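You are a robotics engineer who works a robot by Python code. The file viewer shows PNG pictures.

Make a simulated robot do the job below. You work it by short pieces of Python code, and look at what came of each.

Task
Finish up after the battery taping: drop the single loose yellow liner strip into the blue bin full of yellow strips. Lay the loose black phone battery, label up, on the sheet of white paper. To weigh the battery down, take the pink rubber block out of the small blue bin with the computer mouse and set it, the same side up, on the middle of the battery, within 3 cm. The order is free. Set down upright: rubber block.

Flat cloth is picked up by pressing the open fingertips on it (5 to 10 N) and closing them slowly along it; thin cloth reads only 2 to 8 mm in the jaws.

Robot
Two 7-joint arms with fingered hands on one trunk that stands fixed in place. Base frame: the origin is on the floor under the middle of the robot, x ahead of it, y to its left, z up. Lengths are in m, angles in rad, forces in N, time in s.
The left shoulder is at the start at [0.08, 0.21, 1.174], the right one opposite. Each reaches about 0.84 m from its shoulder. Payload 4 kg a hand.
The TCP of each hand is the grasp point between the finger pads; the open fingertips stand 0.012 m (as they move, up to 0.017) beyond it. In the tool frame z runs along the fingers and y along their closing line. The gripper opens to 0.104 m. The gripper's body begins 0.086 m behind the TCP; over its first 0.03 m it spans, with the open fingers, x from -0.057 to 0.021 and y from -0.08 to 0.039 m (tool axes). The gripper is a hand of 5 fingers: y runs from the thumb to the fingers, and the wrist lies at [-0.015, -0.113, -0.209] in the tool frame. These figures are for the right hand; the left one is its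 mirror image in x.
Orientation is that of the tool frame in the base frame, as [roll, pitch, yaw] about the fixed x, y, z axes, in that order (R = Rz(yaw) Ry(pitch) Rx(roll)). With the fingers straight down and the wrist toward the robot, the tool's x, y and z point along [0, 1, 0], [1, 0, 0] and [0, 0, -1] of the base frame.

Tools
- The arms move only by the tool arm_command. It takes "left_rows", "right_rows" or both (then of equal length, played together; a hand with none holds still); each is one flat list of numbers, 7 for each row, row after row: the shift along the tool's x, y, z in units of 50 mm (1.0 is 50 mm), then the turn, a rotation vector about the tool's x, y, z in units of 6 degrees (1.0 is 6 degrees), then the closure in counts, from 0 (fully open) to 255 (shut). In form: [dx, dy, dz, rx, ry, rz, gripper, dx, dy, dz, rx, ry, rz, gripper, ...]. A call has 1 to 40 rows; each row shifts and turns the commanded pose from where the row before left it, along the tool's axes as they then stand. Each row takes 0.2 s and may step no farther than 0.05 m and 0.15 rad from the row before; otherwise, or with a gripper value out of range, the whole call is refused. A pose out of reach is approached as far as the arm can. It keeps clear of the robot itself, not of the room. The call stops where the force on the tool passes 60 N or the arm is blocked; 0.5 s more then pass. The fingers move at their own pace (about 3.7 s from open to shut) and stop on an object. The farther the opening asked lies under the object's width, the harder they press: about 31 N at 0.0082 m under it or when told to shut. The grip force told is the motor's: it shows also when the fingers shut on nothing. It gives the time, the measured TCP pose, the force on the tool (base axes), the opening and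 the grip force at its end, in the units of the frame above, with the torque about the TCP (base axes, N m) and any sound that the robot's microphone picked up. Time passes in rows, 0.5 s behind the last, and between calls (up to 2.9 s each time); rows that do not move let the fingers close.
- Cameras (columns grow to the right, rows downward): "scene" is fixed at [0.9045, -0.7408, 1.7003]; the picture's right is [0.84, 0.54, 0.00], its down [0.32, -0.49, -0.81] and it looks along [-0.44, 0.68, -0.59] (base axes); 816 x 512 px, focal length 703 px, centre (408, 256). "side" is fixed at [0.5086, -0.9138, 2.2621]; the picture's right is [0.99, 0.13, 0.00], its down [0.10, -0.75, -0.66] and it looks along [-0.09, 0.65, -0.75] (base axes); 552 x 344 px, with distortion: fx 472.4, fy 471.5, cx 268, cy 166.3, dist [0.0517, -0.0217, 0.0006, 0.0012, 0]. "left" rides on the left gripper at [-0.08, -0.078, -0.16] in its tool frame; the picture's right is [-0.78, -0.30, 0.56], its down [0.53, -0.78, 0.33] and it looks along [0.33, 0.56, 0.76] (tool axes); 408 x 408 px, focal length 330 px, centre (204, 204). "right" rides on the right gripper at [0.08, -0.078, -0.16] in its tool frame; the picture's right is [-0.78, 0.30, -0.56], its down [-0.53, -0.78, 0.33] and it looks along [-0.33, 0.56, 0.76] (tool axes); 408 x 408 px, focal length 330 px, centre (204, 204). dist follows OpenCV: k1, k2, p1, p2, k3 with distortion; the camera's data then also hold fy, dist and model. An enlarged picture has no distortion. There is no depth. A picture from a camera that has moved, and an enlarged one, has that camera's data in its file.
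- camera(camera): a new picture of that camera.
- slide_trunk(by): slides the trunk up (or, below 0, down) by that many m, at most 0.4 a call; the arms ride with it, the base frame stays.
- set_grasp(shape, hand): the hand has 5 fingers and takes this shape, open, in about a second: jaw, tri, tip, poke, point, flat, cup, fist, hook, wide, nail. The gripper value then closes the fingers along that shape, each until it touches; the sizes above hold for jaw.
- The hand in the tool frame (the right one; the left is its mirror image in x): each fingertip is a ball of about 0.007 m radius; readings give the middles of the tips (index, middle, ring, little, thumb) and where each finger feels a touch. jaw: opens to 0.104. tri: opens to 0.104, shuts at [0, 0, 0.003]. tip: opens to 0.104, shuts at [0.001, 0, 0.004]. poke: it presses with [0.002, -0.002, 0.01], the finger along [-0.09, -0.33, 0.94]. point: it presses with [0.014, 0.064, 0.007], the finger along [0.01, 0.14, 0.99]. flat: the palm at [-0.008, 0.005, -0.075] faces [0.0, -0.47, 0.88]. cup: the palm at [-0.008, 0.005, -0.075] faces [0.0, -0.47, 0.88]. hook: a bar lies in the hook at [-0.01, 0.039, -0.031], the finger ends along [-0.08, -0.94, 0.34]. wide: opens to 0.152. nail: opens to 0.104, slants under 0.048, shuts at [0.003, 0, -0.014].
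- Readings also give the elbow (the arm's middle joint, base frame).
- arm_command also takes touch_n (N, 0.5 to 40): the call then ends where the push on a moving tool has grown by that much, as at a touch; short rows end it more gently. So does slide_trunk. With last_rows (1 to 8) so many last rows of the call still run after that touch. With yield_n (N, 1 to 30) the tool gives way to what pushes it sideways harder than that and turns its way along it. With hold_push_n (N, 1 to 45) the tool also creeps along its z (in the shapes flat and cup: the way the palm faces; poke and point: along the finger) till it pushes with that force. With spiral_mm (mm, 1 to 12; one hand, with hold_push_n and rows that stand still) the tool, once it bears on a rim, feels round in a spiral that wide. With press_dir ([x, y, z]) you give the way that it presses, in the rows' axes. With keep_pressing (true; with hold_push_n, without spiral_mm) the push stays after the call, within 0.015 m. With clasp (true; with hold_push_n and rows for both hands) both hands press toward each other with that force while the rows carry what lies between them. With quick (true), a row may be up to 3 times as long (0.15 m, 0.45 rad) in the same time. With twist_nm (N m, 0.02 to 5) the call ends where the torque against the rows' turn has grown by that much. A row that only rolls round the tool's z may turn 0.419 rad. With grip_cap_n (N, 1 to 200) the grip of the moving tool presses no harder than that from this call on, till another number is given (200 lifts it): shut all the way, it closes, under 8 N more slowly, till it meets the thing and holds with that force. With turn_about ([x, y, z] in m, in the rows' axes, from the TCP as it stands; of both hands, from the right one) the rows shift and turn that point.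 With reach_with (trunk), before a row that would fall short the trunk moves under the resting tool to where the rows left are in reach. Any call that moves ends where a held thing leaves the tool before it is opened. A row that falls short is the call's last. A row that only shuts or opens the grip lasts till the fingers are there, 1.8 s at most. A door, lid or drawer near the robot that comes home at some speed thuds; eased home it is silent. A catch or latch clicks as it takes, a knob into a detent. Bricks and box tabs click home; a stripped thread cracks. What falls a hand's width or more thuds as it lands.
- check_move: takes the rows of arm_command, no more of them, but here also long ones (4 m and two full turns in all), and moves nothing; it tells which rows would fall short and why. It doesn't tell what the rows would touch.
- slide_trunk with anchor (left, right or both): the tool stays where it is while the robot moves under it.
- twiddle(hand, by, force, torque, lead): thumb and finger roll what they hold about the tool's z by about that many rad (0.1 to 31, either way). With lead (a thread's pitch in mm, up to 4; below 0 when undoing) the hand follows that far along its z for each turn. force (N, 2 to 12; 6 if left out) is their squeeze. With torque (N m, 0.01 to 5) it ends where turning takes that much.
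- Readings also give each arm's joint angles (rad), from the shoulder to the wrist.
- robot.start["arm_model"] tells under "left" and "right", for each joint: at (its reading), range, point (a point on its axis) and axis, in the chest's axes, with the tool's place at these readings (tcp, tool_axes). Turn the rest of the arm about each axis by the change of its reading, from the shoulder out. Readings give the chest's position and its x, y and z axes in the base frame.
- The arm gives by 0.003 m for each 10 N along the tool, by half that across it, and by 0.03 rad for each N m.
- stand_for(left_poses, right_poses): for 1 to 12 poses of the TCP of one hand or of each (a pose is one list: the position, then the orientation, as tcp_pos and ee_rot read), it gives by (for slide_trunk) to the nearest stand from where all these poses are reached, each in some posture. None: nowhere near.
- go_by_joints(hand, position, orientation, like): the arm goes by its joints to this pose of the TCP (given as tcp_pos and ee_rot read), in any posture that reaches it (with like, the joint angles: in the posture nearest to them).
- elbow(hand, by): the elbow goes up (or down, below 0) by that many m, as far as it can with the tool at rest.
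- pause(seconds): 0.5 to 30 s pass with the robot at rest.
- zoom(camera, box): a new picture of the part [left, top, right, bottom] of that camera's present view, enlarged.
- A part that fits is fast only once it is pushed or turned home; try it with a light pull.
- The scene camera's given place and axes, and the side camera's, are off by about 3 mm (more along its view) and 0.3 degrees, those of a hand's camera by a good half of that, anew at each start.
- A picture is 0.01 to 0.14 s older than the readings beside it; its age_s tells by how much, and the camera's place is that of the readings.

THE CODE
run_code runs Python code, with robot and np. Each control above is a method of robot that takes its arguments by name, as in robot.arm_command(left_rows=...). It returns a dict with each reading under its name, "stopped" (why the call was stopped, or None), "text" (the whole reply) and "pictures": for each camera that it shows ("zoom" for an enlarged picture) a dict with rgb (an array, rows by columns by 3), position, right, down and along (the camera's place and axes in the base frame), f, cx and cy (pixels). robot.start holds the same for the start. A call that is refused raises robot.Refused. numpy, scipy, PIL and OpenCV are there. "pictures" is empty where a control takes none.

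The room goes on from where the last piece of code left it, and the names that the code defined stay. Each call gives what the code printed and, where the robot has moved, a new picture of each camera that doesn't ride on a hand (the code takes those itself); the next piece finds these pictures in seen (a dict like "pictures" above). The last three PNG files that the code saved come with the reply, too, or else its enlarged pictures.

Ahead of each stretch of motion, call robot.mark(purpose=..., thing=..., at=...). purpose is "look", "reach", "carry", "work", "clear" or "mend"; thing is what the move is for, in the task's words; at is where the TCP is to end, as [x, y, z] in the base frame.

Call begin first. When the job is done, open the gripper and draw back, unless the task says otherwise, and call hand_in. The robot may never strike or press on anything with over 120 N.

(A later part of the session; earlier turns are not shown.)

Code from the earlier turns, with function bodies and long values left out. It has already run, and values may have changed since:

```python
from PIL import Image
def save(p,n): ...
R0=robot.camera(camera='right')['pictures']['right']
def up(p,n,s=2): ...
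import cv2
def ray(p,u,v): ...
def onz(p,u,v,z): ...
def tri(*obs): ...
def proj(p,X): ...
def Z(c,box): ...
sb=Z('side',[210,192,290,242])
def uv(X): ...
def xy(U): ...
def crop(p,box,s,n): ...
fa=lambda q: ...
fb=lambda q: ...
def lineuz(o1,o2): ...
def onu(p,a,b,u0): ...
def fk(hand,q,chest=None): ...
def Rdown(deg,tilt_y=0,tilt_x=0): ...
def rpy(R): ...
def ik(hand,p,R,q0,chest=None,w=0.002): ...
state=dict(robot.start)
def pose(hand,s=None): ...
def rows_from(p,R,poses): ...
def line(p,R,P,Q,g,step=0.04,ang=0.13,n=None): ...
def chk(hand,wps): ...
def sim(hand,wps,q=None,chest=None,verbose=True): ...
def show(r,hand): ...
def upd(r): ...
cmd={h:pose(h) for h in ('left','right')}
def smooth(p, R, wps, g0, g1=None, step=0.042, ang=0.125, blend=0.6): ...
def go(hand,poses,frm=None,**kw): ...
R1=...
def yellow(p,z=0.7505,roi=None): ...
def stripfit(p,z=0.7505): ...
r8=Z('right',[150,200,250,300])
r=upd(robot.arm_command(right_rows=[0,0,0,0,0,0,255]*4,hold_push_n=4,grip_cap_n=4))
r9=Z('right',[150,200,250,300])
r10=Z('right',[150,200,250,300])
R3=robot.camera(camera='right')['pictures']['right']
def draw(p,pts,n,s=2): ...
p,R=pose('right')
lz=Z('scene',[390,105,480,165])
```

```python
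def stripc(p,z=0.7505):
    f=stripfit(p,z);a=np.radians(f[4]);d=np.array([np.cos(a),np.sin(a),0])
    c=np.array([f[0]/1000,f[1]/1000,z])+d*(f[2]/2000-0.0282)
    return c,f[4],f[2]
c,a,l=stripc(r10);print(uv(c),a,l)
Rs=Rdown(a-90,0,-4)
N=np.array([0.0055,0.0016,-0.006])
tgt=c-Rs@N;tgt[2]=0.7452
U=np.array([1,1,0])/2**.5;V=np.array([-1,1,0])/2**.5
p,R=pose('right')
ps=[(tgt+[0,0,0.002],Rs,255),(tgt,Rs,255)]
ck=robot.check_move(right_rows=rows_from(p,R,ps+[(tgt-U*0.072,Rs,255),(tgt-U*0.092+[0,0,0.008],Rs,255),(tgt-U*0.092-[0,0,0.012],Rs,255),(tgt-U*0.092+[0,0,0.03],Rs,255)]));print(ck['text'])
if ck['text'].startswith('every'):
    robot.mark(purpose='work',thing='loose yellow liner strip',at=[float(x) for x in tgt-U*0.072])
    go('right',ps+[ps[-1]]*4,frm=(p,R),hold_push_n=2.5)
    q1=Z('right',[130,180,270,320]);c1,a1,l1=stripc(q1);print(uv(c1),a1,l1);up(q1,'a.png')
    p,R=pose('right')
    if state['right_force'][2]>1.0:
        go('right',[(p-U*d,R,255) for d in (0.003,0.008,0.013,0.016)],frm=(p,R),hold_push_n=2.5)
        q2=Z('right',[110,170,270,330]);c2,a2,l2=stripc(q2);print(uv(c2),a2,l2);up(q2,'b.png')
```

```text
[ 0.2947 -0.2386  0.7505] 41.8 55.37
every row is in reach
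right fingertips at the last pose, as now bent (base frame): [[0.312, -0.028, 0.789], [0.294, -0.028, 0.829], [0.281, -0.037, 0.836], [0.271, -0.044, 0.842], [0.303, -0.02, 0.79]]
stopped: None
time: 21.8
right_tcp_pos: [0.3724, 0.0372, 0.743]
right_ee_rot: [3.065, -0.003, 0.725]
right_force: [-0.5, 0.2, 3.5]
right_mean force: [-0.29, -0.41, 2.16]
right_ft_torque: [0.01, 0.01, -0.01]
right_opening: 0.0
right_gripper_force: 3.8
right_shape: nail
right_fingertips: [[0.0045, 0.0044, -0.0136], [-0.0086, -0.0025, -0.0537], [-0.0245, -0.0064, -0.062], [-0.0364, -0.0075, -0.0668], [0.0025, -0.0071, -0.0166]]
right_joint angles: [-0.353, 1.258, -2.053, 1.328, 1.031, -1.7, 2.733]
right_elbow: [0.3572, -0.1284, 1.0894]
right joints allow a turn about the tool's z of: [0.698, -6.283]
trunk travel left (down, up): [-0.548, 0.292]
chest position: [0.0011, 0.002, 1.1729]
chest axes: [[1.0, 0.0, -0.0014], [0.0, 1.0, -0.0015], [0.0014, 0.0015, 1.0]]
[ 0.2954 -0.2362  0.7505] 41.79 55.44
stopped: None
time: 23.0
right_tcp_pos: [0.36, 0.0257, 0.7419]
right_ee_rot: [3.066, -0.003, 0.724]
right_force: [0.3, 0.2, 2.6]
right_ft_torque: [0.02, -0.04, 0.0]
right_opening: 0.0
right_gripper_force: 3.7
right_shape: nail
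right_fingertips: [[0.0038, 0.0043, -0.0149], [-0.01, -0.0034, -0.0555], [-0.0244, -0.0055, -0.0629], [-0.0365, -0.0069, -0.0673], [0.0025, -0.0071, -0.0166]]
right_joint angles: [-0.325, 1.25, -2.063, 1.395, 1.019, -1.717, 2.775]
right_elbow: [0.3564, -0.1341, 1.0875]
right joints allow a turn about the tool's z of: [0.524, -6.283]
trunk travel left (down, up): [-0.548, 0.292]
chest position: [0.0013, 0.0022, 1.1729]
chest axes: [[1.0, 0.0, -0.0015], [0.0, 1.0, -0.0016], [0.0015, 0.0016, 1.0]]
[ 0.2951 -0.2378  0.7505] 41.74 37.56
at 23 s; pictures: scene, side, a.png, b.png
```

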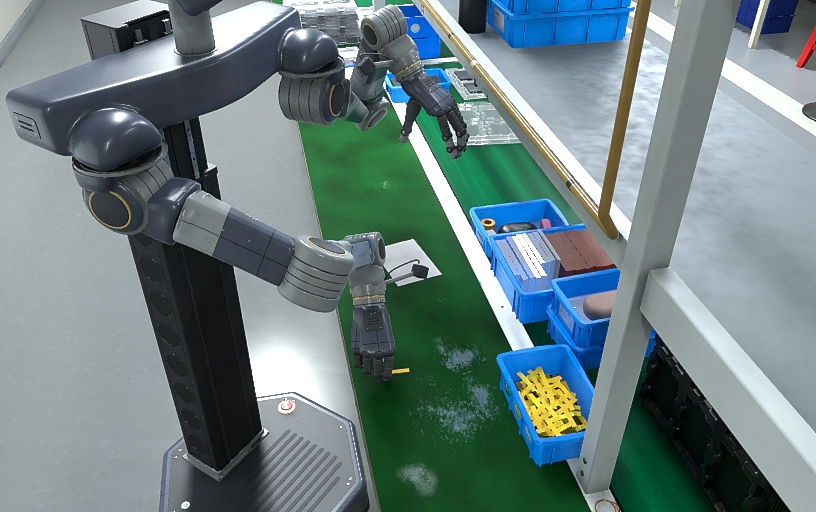

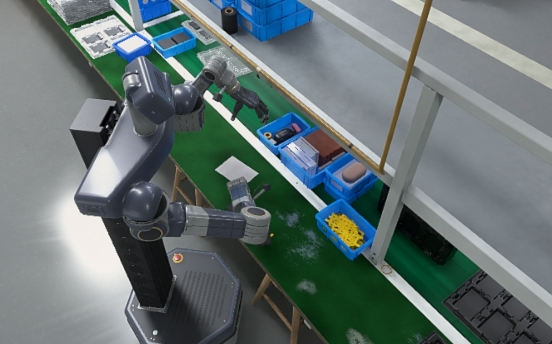

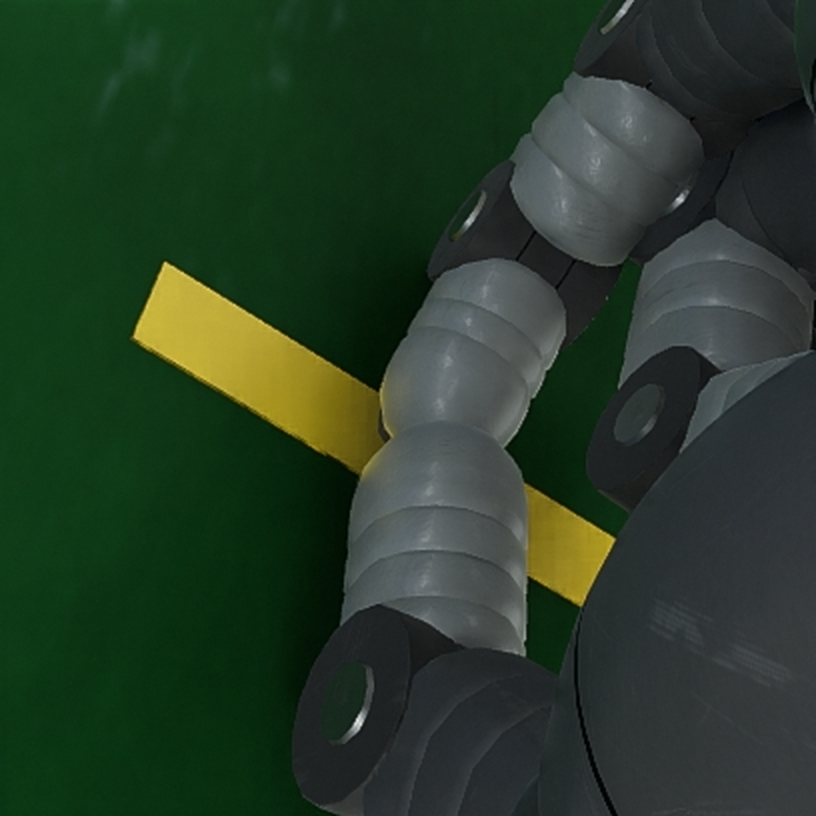

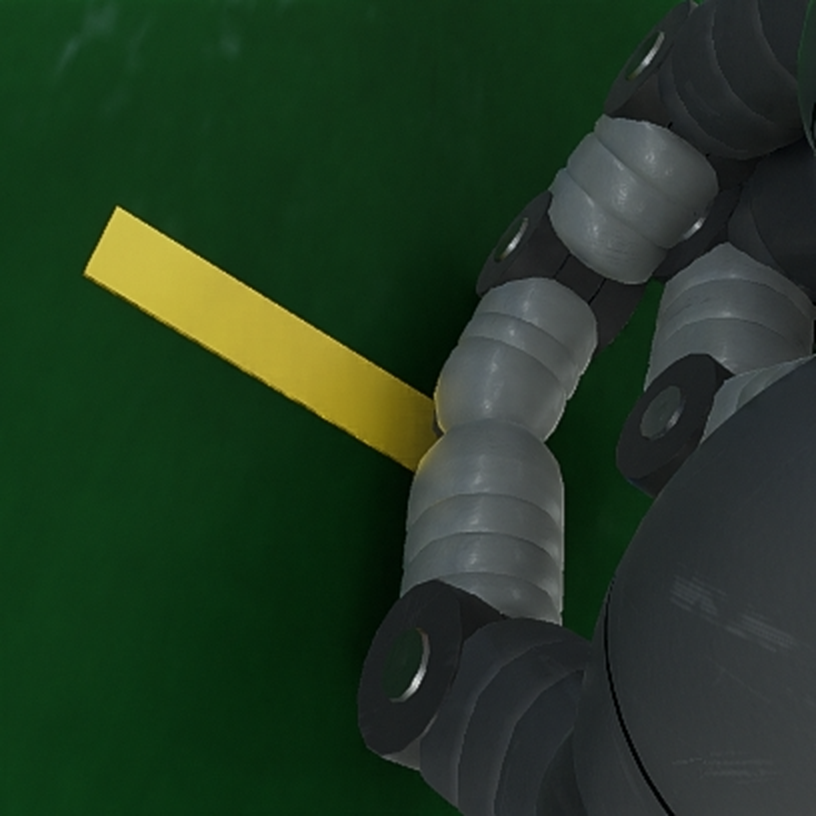

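```python
c=xy([0.295,-0.2376,0.7505])
Rs=Rdown(41.8-90,0,3)
N=np.array([0.001,0.017,0.0106])
tgt=c-Rs@N
robot.mark(purpose='mend',thing='loose yellow liner strip',at=[float(x) for x in tgt])
p,R=pose('right')
hi=tgt+[0,0,0.011]
ps=[(p+[0,0,0.008],R,255)]+line(p+[0,0,0.008],R,hi,Rs,255,n=2)
ck=robot.check_move(right_rows=rows_from(p,R,ps+[(tgt,Rs,255),(tgt-U*0.072,Rs,255)]));print(ck['text'])
if ck['text'].startswith('every'):
    go('right',ps,frm=(p,R),grip_cap_n=30)
    upd(robot.set_grasp(shape='tip',hand='right'));print(state['right_fingertips'])
    To=robot.camera(camera='right')['pictures']['right'];up(To,'a.png');To_pose=pose('right')
    go('right',line(hi,Rs,tgt+[0,0,0.006],Rs,206,n=3)+[(tgt+[0,0,0.006],Rs,206)]*2)
    q3=Z('right',[100,150,300,350]);print(stripfit(q3));up(q3,'b.png')
    s3=Z('scene',[330,320,466,405]);save(s3,'c.png')
```

```text
every row is in reach
right fingertips at the last pose, as now bent (base frame): [[0.321, 0.0, 0.776], [0.308, -0.005, 0.817], [0.295, -0.015, 0.825], [0.286, -0.021, 0.83], [0.312, 0.007, 0.778]]
stopped: None
time: 24.1
right_tcp_pos: [0.3645, 0.0529, 0.773]
right_ee_rot: [-3.085, -0.002, 0.728]
right_force: [-0.1, -0.1, 0.6]
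right_ft_torque: [-0.02, 0.03, 0.05]
right_opening: 0.0
right_gripper_force: 15.5
right_shape: nail
right_fingertips: [[0.0036, 0.0034, -0.0136], [-0.0087, -0.0026, -0.0597], [-0.0252, -0.0039, -0.0653], [-0.0369, -0.0063, -0.0701], [0.0024, -0.0058, -0.0154]]
right_joint angles: [-0.272, 1.307, -1.953, 1.428, 1.07, -1.689, 2.681]
right_elbow: [0.3655, -0.1483, 1.1053]
right joints allow a turn about the tool's z of: [0.698, -6.283]
trunk travel left (down, up): [-0.548, 0.292]
chest position: [0.0015, 0.002, 1.1729]
chest axes: [[1.0, 0.0, -0.0017], [0.0, 1.0, -0.0015], [0.0017, 0.0015, 1.0]]
[[0.0, 0.0591, 0.0019], [-0.0078, -0.0038, -0.0488], [-0.0253, -0.0067, -0.056], [-0.0368, -0.0072, -0.0632], [-0.0006, -0.056, 0.0022]]
stopped: None
time: 27.4
right_tcp_pos: [0.367, 0.0519, 0.7684]
right_ee_rot: [-3.085, 0.003, 0.729]
right_force: [0.8, -0.2, 0.8]
right_mean force: [-0.29, 0.1, -0.2]
right_ft_torque: [-0.02, 0.0, -0.02]
right_opening: 0.0257
right_gripper_force: 0.1
right_shape: tip
right_fingertips: [[0.001, 0.0172, 0.0039], [-0.0077, -0.0041, -0.0466], [-0.0245, -0.0076, -0.0559], [-0.0369, -0.007, -0.0623], [0.0001, -0.0209, 0.0028]]
right_joint angles: [-0.276, 1.299, -1.957, 1.414, 1.065, -1.684, 2.676]
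right_elbow: [0.3656, -0.1464, 1.1009]
right joints allow a turn about the tool's z of: [0.698, -6.283]
trunk travel left (down, up): [-0.548, 0.292]
chest position: [0.0015, 0.0021, 1.1729]
chest axes: [[1.0, 0.0, -0.0017], [0.0, 1.0, -0.0015], [0.0017, 0.0015, 1.0]]
[376.89  40.59  56.41   8.97  41.81]
at 27 s; pictures: scene, side, a.png, b.png, c.png
```

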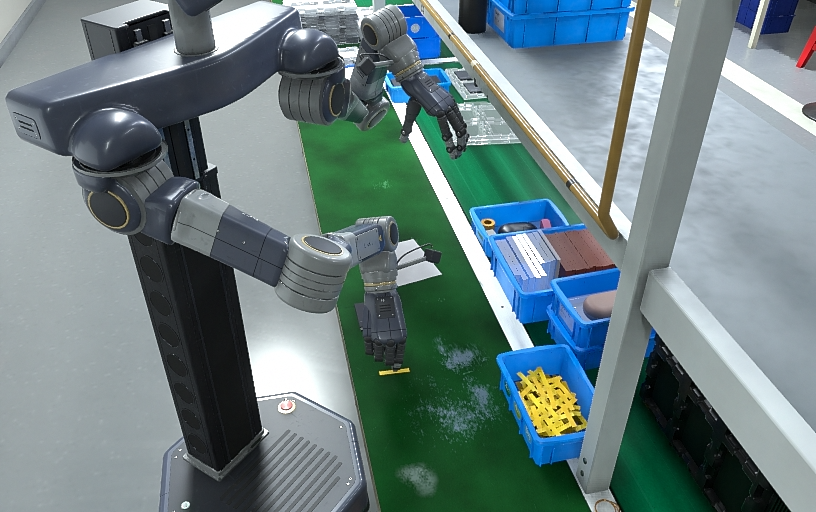

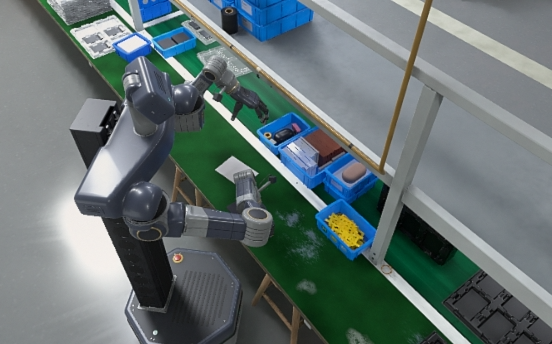

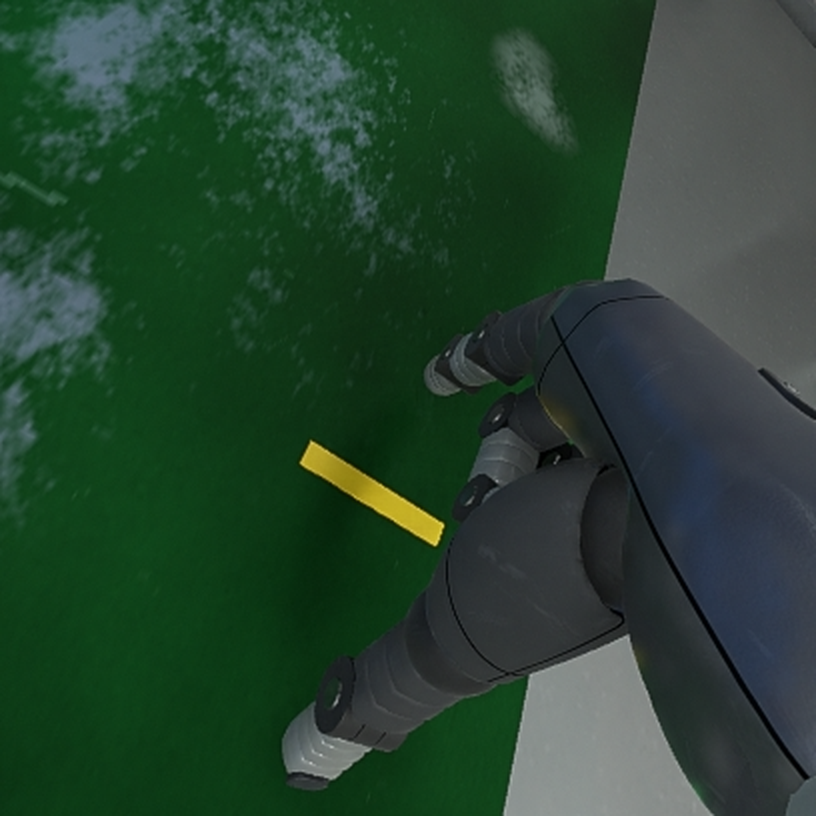

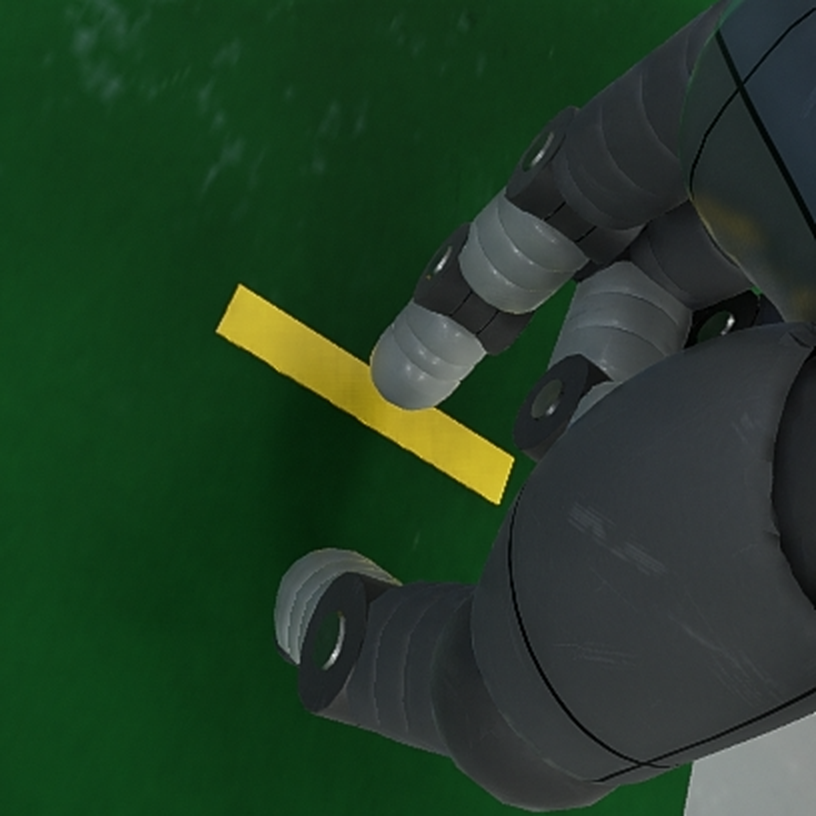

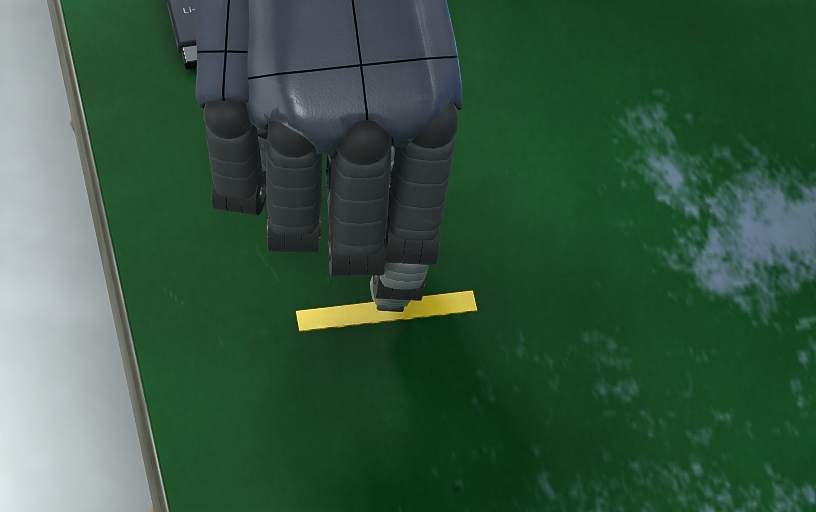

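```python
q3_pose=pose('right')
p,R=pose('right');c,a,l=stripc(q3)
N=np.array([0.001,0.0165,0.0106])
tgt=c-R@N+[0,0,0.0003]
print(tgt,p)
robot.mark(purpose='work',thing='loose yellow liner strip',at=[float(x) for x in tgt-U*0.0715])
go('right',[(tgt+[0,0,0.002],R,206)]+[(tgt,R,206)]*4,frm=(p,R),hold_push_n=3,grip_cap_n=4)
q1=Z('right',[110,160,270,320]);c1,a1,l1=stripc(q1);print(uv(c1),a1,l1);up(q1,'a.png')
p,R=pose('right')
if state['right_force'][2]>1.0:
    go('right',[(p-U*d,R,206) for d in (0.003,0.008,0.013,0.016)],frm=(p,R),hold_push_n=3)
    q2=Z('right',[110,160,270,320]);c2,a2,l2=stripc(q2);print(uv(c2),a2,l2);up(q2,'b.png')
```

```text
[0.3656 0.0518 0.7623] [0.367  0.0519 0.7684]
stopped: None
time: 28.9
right_tcp_pos: [0.3644, 0.0531, 0.7642]
right_ee_rot: [-3.09, 0.0, 0.731]
right_force: [-0.6, 1.9, 5.4]
right_mean force: [-0.96, 1.36, 5.71]
right_ft_torque: [-0.07, -0.04, 0.01]
right_opening: 0.0206
right_gripper_force: 0.1
right_shape: tip
right_fingertips: [[-0.0001, 0.0159, 0.0037], [-0.0077, -0.0041, -0.0466], [-0.0245, -0.0076, -0.0559], [-0.036, -0.0082, -0.062], [-0.0004, -0.0183, 0.0027]]
right_touch: [[0.0024, 0.0179, 0.0126], -, -, -, -]
right_joint angles: [-0.279, 1.286, -1.962, 1.405, 1.052, -1.679, 2.679]
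right_elbow: [0.362, -0.1492, 1.0965]
right joints allow a turn about the tool's z of: [0.698, -6.283]
trunk travel left (down, up): [-0.548, 0.292]
chest position: [0.0007, 0.0031, 1.173]
chest axes: [[1.0, 0.0, -0.001], [0.0, 1.0, -0.0016], [0.001, 0.0016, 1.0]]
[ 0.2965 -0.2379  0.7505] 41.78 56.16
stopped: None
time: 30.8
right_tcp_pos: [0.3541, 0.0409, 0.7639]
right_ee_rot: [-3.09, -0.001, 0.731]
right_force: [2.2, 0.1, 3.9]
right_ft_torque: [-0.01, -0.06, 0.03]
right_opening: 0.019
right_gripper_force: 0.1
right_shape: tip
right_fingertips: [[-0.0001, 0.0181, 0.0051], [-0.0077, -0.0041, -0.0466], [-0.0245, -0.0076, -0.0559], [-0.036, -0.0082, -0.062], [0.0003, -0.0189, 0.0034]]
right_touch: [[0.0031, 0.0205, 0.0129], -, -, -, -]
right_joint angles: [-0.248, 1.279, -1.972, 1.473, 1.037, -1.696, 2.719]
right_elbow: [0.364, -0.1565, 1.0955]
right joints allow a turn about the tool's z of: [0.698, -6.283]
trunk travel left (down, up): [-0.548, 0.292]
chest position: [0.0019, 0.0019, 1.1724]
chest axes: [[1.0, 0.0, -0.0016], [0.0, 1.0, -0.0015], [0.0016, 0.0015, 1.0]]
[ 0.295  -0.2383  0.7505] 41.82 55.98
at 31 s; pictures: scene, side, a.png, b.png
```

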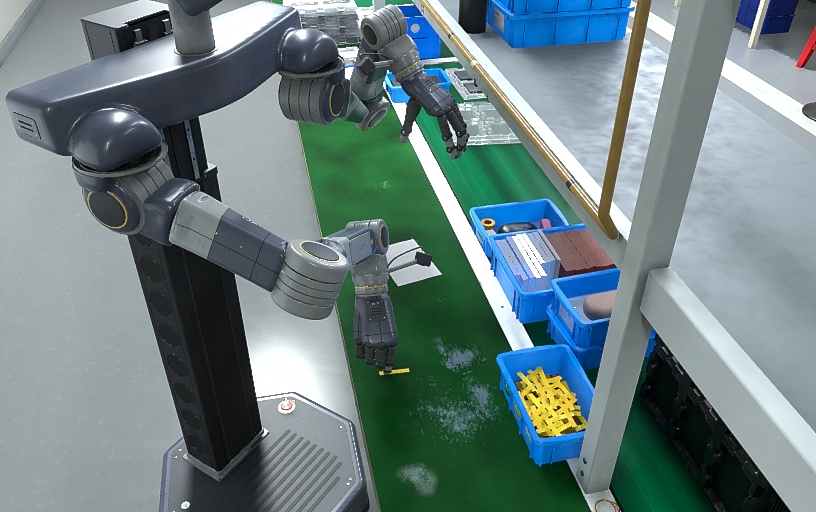

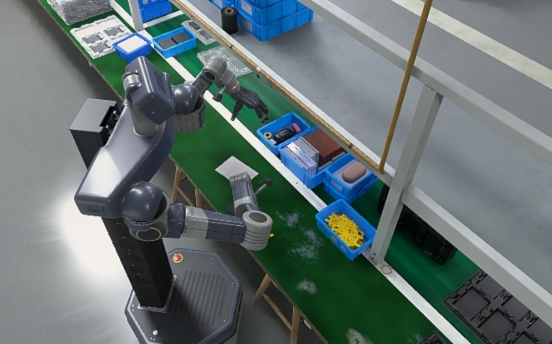

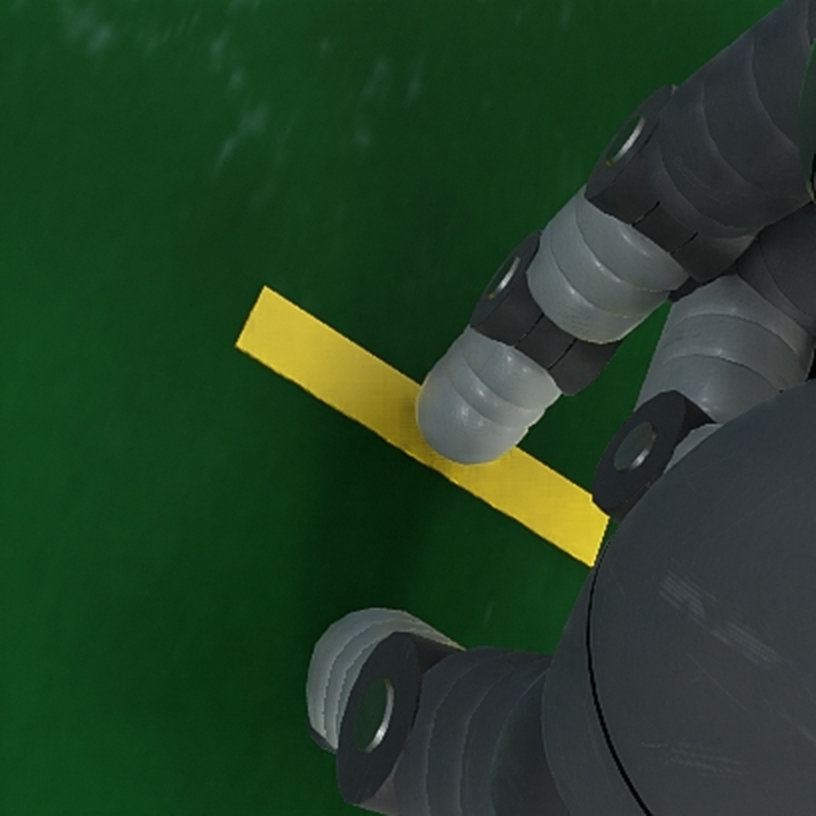

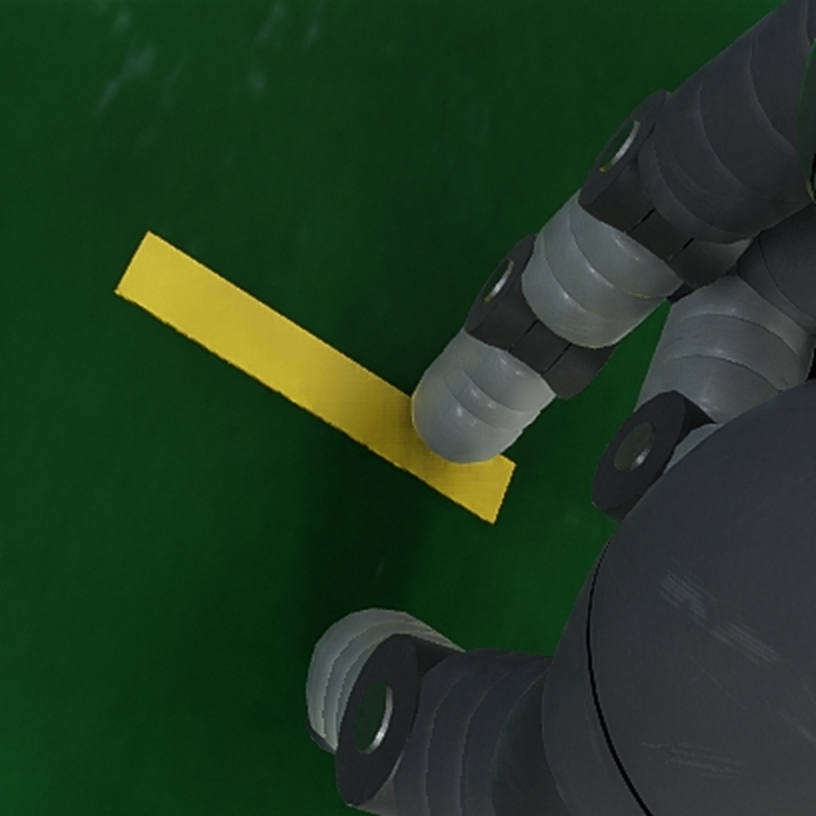

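```python
p,R=pose('right');c,a,l=stripc(q2)
N=np.array([0.0005,0.041,0.0115])
tgt=c-R@N+[0,0,0.0003]
ps=[(p+[0,0,0.006],R,83)]+line(p+[0,0,0.006],R,tgt+[0,0,0.007],R,83,n=5)
ck=robot.check_move(right_rows=rows_from(p,R,ps+[(tgt,R,83),(tgt-U*0.072,R,83)]));print(ck['text'])
if ck['text'].startswith('every'):
    robot.mark(purpose='mend',thing='loose yellow liner strip',at=[float(x) for x in tgt])
    go('right',ps+[ps[-1]],frm=(p,R))
    q4=Z('right',[120,130,280,290]);up(q4,'a.png')
    p,R=pose('right');c,a,l=stripc(q4);print(uv(c),R.T@(c-p))
    s4=Z('scene',[350,335,430,385]);save(s4,'b.png')
```

```text
every row is in reach
right fingertips at the last pose, as now bent (base frame): [[0.31, 0.005, 0.757], [0.291, 0.014, 0.81], [0.277, 0.005, 0.819], [0.268, -0.002, 0.825], [0.285, 0.033, 0.761]]
stopped: None
time: 32.2
right_tcp_pos: [0.3489, 0.0694, 0.7708]
right_ee_rot: [-3.088, 0.004, 0.73]
right_force: [-0.6, 0.1, 1.0]
right_ft_torque: [0.0, 0.01, -0.01]
right_opening: 0.0713
right_gripper_force: 0.1
right_shape: tip
right_fingertips: [[0.0, 0.0426, 0.0039], [-0.0077, -0.0041, -0.0466], [-0.0245, -0.0076, -0.0559], [-0.036, -0.0082, -0.062], [-0.0002, -0.0437, 0.0028]]
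right_joint angles: [-0.337, 1.274, -1.913, 1.389, 1.059, -1.728, 2.697]
right_elbow: [0.3591, -0.1335, 1.0914]
right joints allow a turn about the tool's z of: [0.698, -6.283]
trunk travel left (down, up): [-0.548, 0.292]
chest position: [0.0017, 0.0021, 1.1724]
chest axes: [[1.0, 0.0, -0.0016], [0.0, 1.0, -0.0017], [0.0016, 0.0017, 1.0]]
[ 0.2953 -0.2369  0.7505] [0.0017 0.0403 0.0182]
at 32 s; pictures: scene, side, a.png, b.png
```

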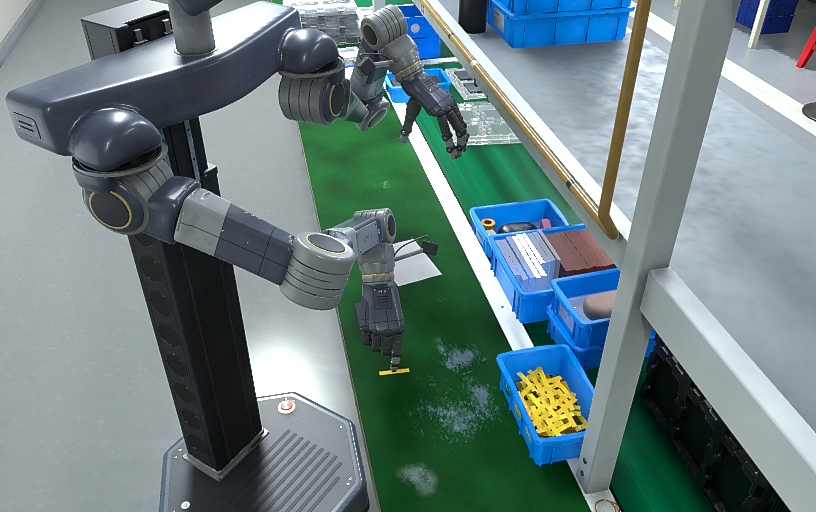

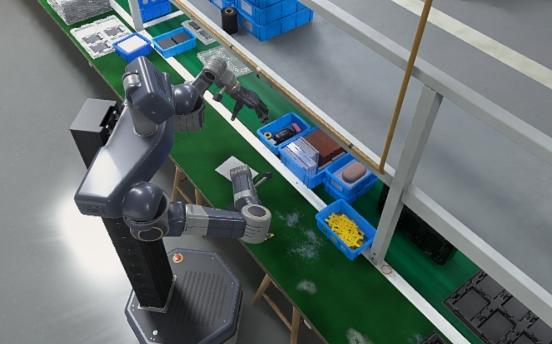

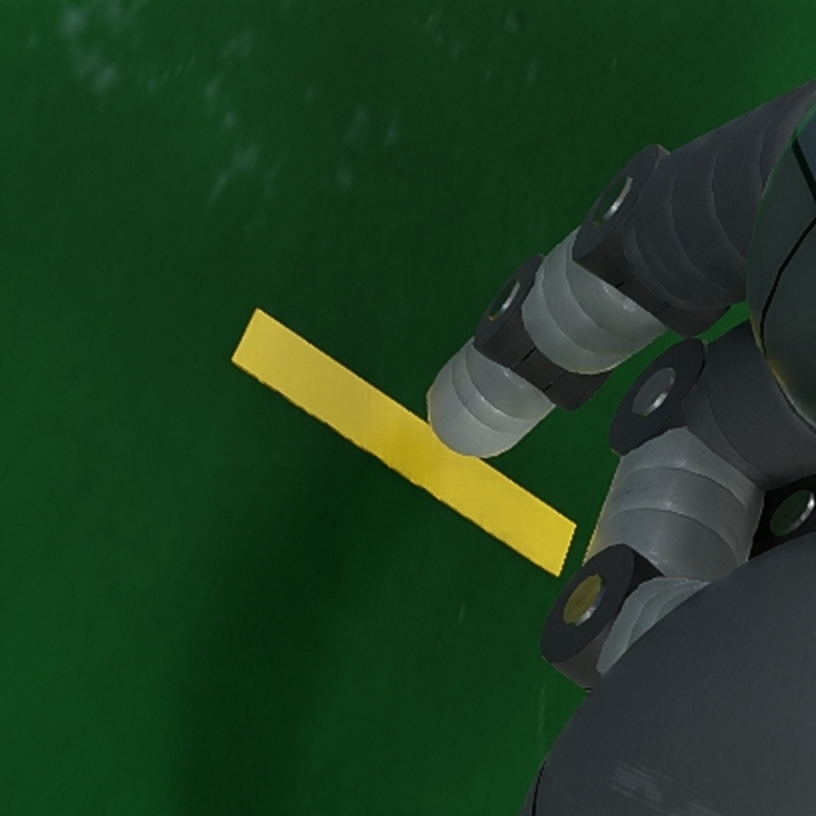

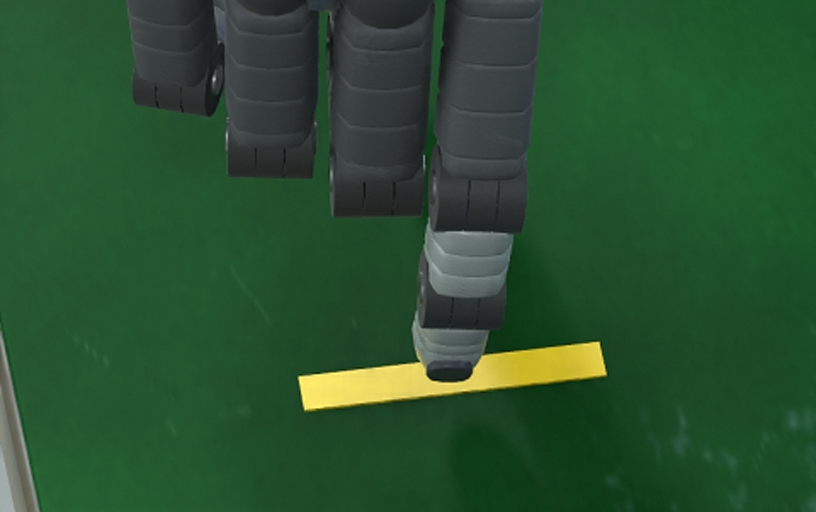

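```python
q5=Z('right',[110,290,228,408]);up(q5,'a.png')
q6=robot.camera(camera='right')['pictures']['right'];up(q6,'b.png')
def tool_onx(pic,pz,a,b,x0):
    p,R=pz;o,d=ray(pic,a,b);o=R.T@(o-p);d=R.T@d;return o+d*(x0-o[0])/d[0]
pz=pose('right')
def tool_tri(pz,*obs):
    X,e=tri(*obs);return pz[1].T@(X-pz[0]),e
print('index DIP',tool_onx(q4,pz,505/2,298/2,0.011),'PIP',tool_onx(q4,pz,615/2,198/2,0.014),'tip',tool_onx(q4,pz,472/2,411/2,0.0))
print('middle PIP',tool_onx(q4,pz,652/2,390/2,-0.002),'DIP',tool_onx(q4,pz,583/2,600/2,-0.002))
print('open thumb IP',tool_onx(To,To_pose,333/2,693/2,0.009),tool_onx(To,To_pose,317/2,745/2,0.0))
print('open index DIP',tool_onx(To,To_pose,450/2,357/2,0.011),tool_onx(To,To_pose,443/2,376/2,0.0))
print('0.025 thumb IP',tool_onx(q3,q3_pose,330/2,640/2,0.009),'index DIP',tool_onx(q3,q3_pose,440/2,264/2,0.011))
```

```text
index DIP [ 0.011   0.0454 -0.0124] PIP [ 0.014   0.0459 -0.0365] tip [0.     0.0439 0.0085]
middle PIP [-0.002   0.0329 -0.0292] DIP [-0.002   0.0057 -0.0275]
open thumb IP [ 0.009  -0.0488 -0.0139] [ 0.     -0.0577  0.0031]
open index DIP [ 0.011   0.0527 -0.0165] [0.     0.0642 0.0062]
0.025 thumb IP [ 0.009  -0.032  -0.0156] index DIP [ 0.011   0.0241 -0.0128]
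at 32 s; pictures: a.png, b.png
```

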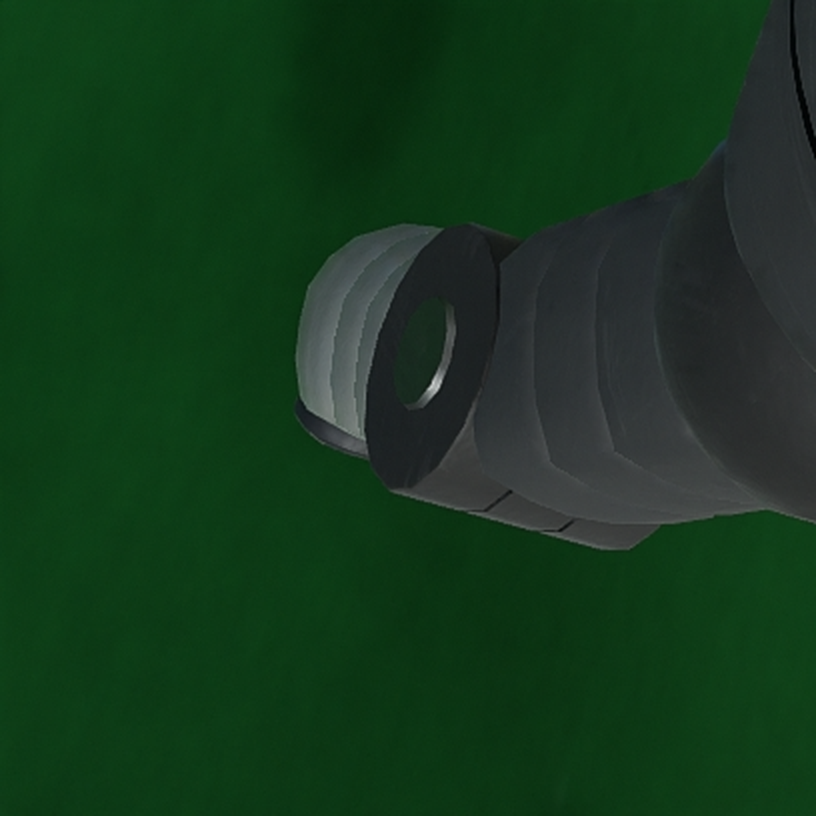

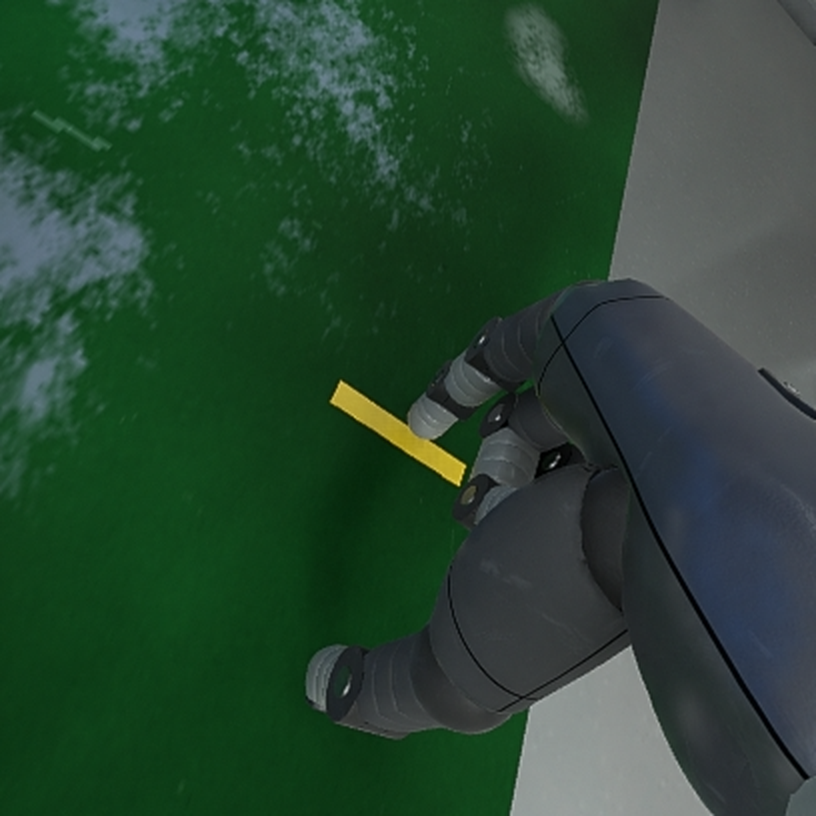

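```python
p,R=pose('right');c,a,l=stripc(q4)
Rs=Rdown(41.8-90,0,6)
N=np.array([0.001,0.0595,0.0105])
tgt=c-Rs@N+[0,0,0.0003]
ps=line(p,R,tgt+[0,0,0.006],Rs,0,n=5)
ck=robot.check_move(right_rows=rows_from(p,R,ps+[(tgt,Rs,0),(tgt-U*0.072,Rs,0)]));print(ck['text'],tgt)
if ck['text'].startswith('every'):
    robot.mark(purpose='work',thing='loose yellow liner strip',at=[float(x) for x in tgt-U*0.0715])
    go('right',ps+[(tgt+[0,0,0.003],Rs,0)],frm=(p,R))
    go('right',[(tgt+[0,0,0.001],Rs,0)]*5,hold_push_n=3)
    q1=Z('right',[130,110,290,270]);c1,a1,l1=stripc(q1);p,R=pose('right');print(uv(c1),a1,l1,R.T@(c1-p));up(q1,'a.png')
    if state['right_force'][2]>1.0:
        go('right',[(p-U*d,R,0) for d in (0.003,0.008,0.012)],frm=(p,R),hold_push_n=3)
        q2=Z('right',[130,110,290,270]);c2,a2,l2=stripc(q2);p,R=pose('right');print(uv(c2),a2,l2,R.T@(c2-p));up(q2,'b.png')
```

```text
every row is in reach
right fingertips at the last pose, as now bent (base frame): [[0.314, 0.002, 0.758], [0.281, 0.027, 0.813], [0.266, 0.017, 0.823], [0.258, 0.01, 0.829], [0.257, 0.066, 0.768]] [0.3368 0.0839 0.7675]
stopped: None
time: 33.9
right_tcp_pos: [0.3375, 0.0827, 0.7702]
right_ee_rot: [-3.036, 0.001, 0.728]
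right_force: [0.0, -1.1, -0.1]
right_ft_torque: [-0.03, 0.01, 0.0]
right_opening: 0.095
right_gripper_force: 0.0
right_shape: tip
right_fingertips: [[0.0002, 0.0549, 0.0047], [-0.0077, -0.0041, -0.0466], [-0.0245, -0.0076, -0.0559], [-0.036, -0.0082, -0.062], [-0.0003, -0.0584, 0.0028]]
right_joint angles: [-0.353, 1.271, -1.89, 1.388, 1.08, -1.702, 2.705]
right_elbow: [0.3565, -0.1294, 1.0907]
right joints allow a turn about the tool's z of: [0.698, -6.283]
trunk travel left (down, up): [-0.548, 0.292]
chest position: [0.0018, 0.002, 1.1729]
chest axes: [[1.0, 0.0, -0.0016], [0.0, 1.0, -0.0016], [0.0016, 0.0016, 1.0]]
stopped: None
time: 35.6
right_tcp_pos: [0.3381, 0.084, 0.763]
right_ee_rot: [-3.038, 0.001, 0.728]
right_force: [-0.7, 0.8, 2.1]
right_mean force: [-0.19, 0.29, 1.16]
right_ft_torque: [-0.04, -0.02, 0.0]
right_opening: 0.0992
right_gripper_force: 0.0
right_shape: tip
right_fingertips: [[-0.0002, 0.0597, 0.0015], [-0.0077, -0.0041, -0.0466], [-0.0245, -0.0076, -0.0559], [-0.036, -0.0082, -0.062], [-0.0003, -0.0584, 0.0028]]
right_touch: [[-0.0001, 0.0608, 0.0068], -, -, -, -]
right_joint angles: [-0.36, 1.258, -1.897, 1.374, 1.07, -1.693, 2.705]
right_elbow: [0.355, -0.1286, 1.0904]
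right joints allow a turn about the tool's z of: [0.698, -6.283]
trunk travel left (down, up): [-0.548, 0.292]
chest position: [0.0016, 0.0021, 1.1729]
chest axes: [[1.0, 0.0, -0.0015], [0.0, 1.0, -0.0017], [0.0015, 0.0017, 1.0]]
[ 0.2949 -0.2393  0.7505] 42.07 51.74 [-0.0001  0.0607  0.0063]
stopped: None
time: 36.7
right_tcp_pos: [0.3296, 0.075, 0.7637]
right_ee_rot: [-3.042, 0.0, 0.731]
right_force: [1.1, 0.3, 3.4]
right_ft_torque: [-0.12, -0.17, 0.1]
right_opening: 0.1041
right_gripper_force: 0.0
right_shape: tip
right_fingertips: [[0.0008, 0.0597, 0.0027], [-0.0077, -0.0041, -0.0466], [-0.0245, -0.0076, -0.0559], [-0.036, -0.0082, -0.062], [-0.0003, -0.0584, 0.0028]]
right_touch: [[0.0, 0.0594, 0.0064], -, -, -, -]
right_joint angles: [-0.34, 1.25, -1.906, 1.422, 1.059, -1.705, 2.737]
right_elbow: [0.3612, -0.1285, 1.0843]
right joints allow a turn about the tool's z of: [0.698, -6.283]
trunk travel left (down, up): [-0.548, 0.292]
chest position: [0.0018, 0.002, 1.1729]
chest axes: [[1.0, 0.0, -0.0016], [0.0, 1.0, -0.0016], [0.0016, 0.0016, 1.0]]
[ 0.2951 -0.2382  0.7505] 42.06 56.35 [0.0122 0.0587 0.0074]
at 37 s; pictures: scene, side, a.png, b.png
```

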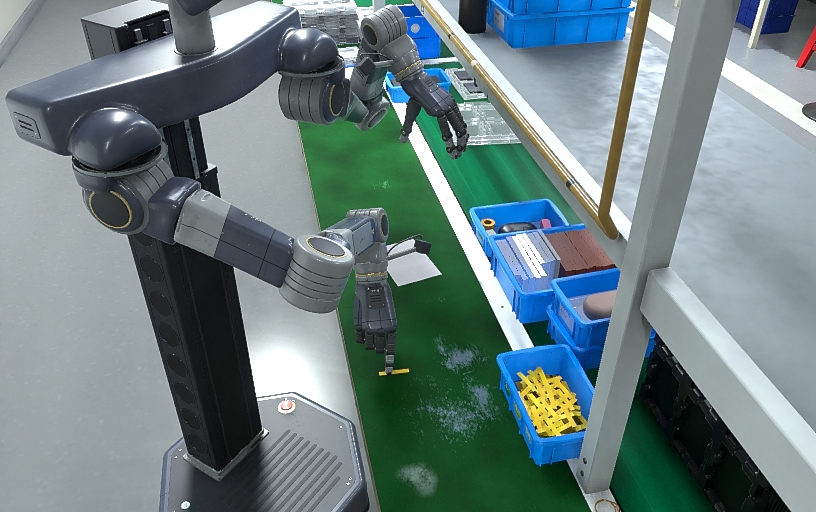

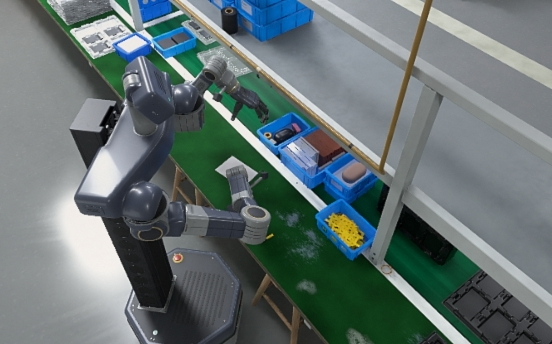

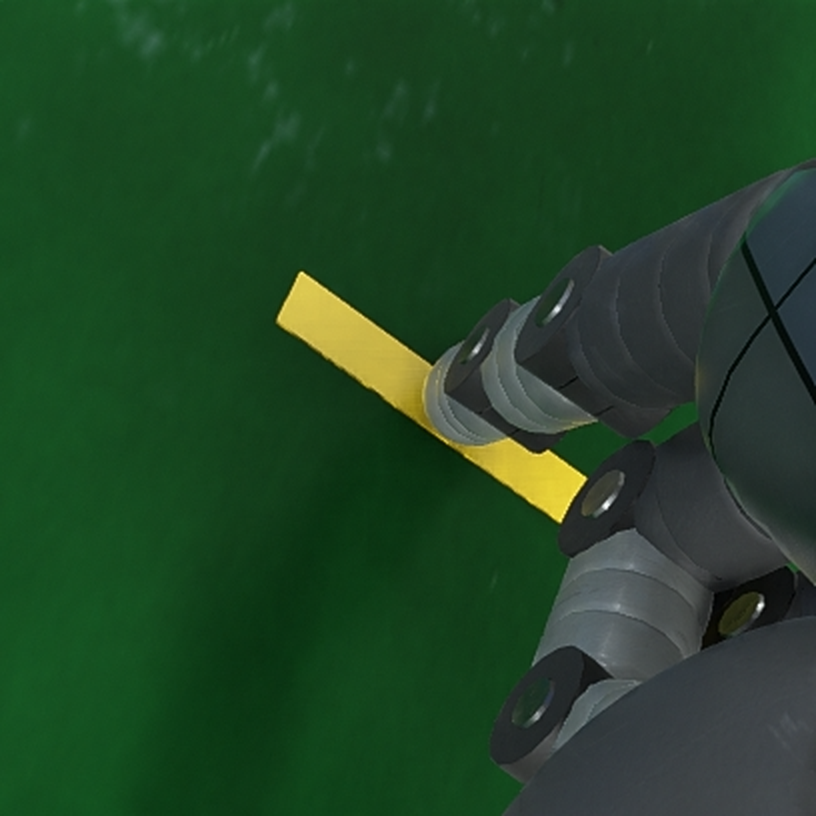

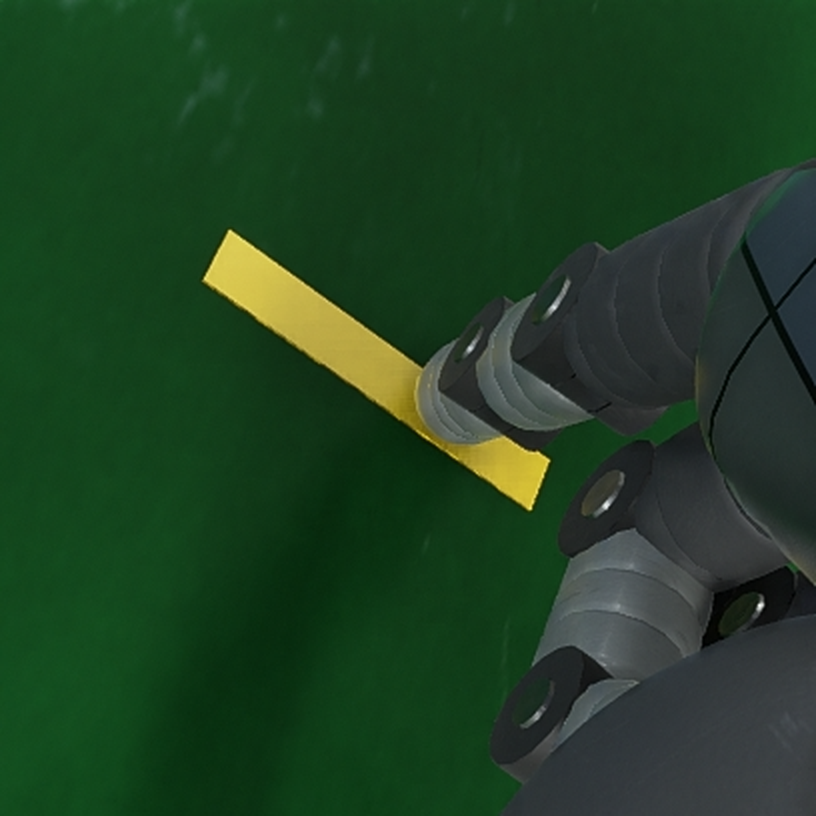

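```python
p,R=pose('right');c=xy([0.295,-0.2382,0.7505]);a=42.06
dS=np.array([np.cos(np.radians(a)),np.sin(np.radians(a)),0])
Rp=Rdown(a,0,4)
N=np.array([0.0058,0.0195,-0.0062])
tgt=c+dS*(0.0282+0.005)-Rp@N+[0,0,-0.0003]
hi=p+[0,0,0.013]
ps=smooth(hi,R,[(np.r_[tgt[:2],0.769],Rp)],177)
Rf=Rdown(45,0,-70)
ck=robot.check_move(right_rows=rows_from(p,R,[(hi,R,0)]+ps+[(tgt,Rp,177),(tgt-U*0.077,Rp,177),(xy([0.17,-0.24,0.77]),Rdown(45,0,-35),177),(xy([0.18,-0.24,0.757]),Rf,177),(xy([0.218,-0.24,0.745]),Rf,177),(xy([0.25,-0.25,0.8]),Rf,255),(xy([0.5,-0.39,0.88]),Rdown(40,0,-40),255)]));print(ck['text'],tgt)
if ck['text'].startswith('every'):
    robot.mark(purpose='mend',thing='loose yellow liner strip',at=[float(x) for x in tgt])
    go('right',[(p+[0,0,0.006],R,0),(hi,R,0)],frm=(p,R),grip_cap_n=30)
    upd(robot.set_grasp(shape='nail',hand='right'))
    go('right',ps)
    q=robot.camera(camera='right')['pictures']['right'];up(q,'a.png');print(stripfit(q))
```

```text
right hand would fall short: row 18, 19, 20, 21, 22 (row 18: joint 3 at its end (1 is at the shoulder); short by 0.032 m and 0.332 rad; another posture of the arm reaches the last pose; with reach_with the robot looks for a place from which the rows are in reach)
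right fingertips at the last pose, as now bent (base frame): [[0.664, 0.108, 0.915], [0.608, 0.05, 0.911], [0.613, 0.031, 0.916], [0.616, 0.02, 0.92], [0.595, 0.05, 0.838]] [0.3908 0.0448 0.7454]
at 37 s; pictures: scene, side
```

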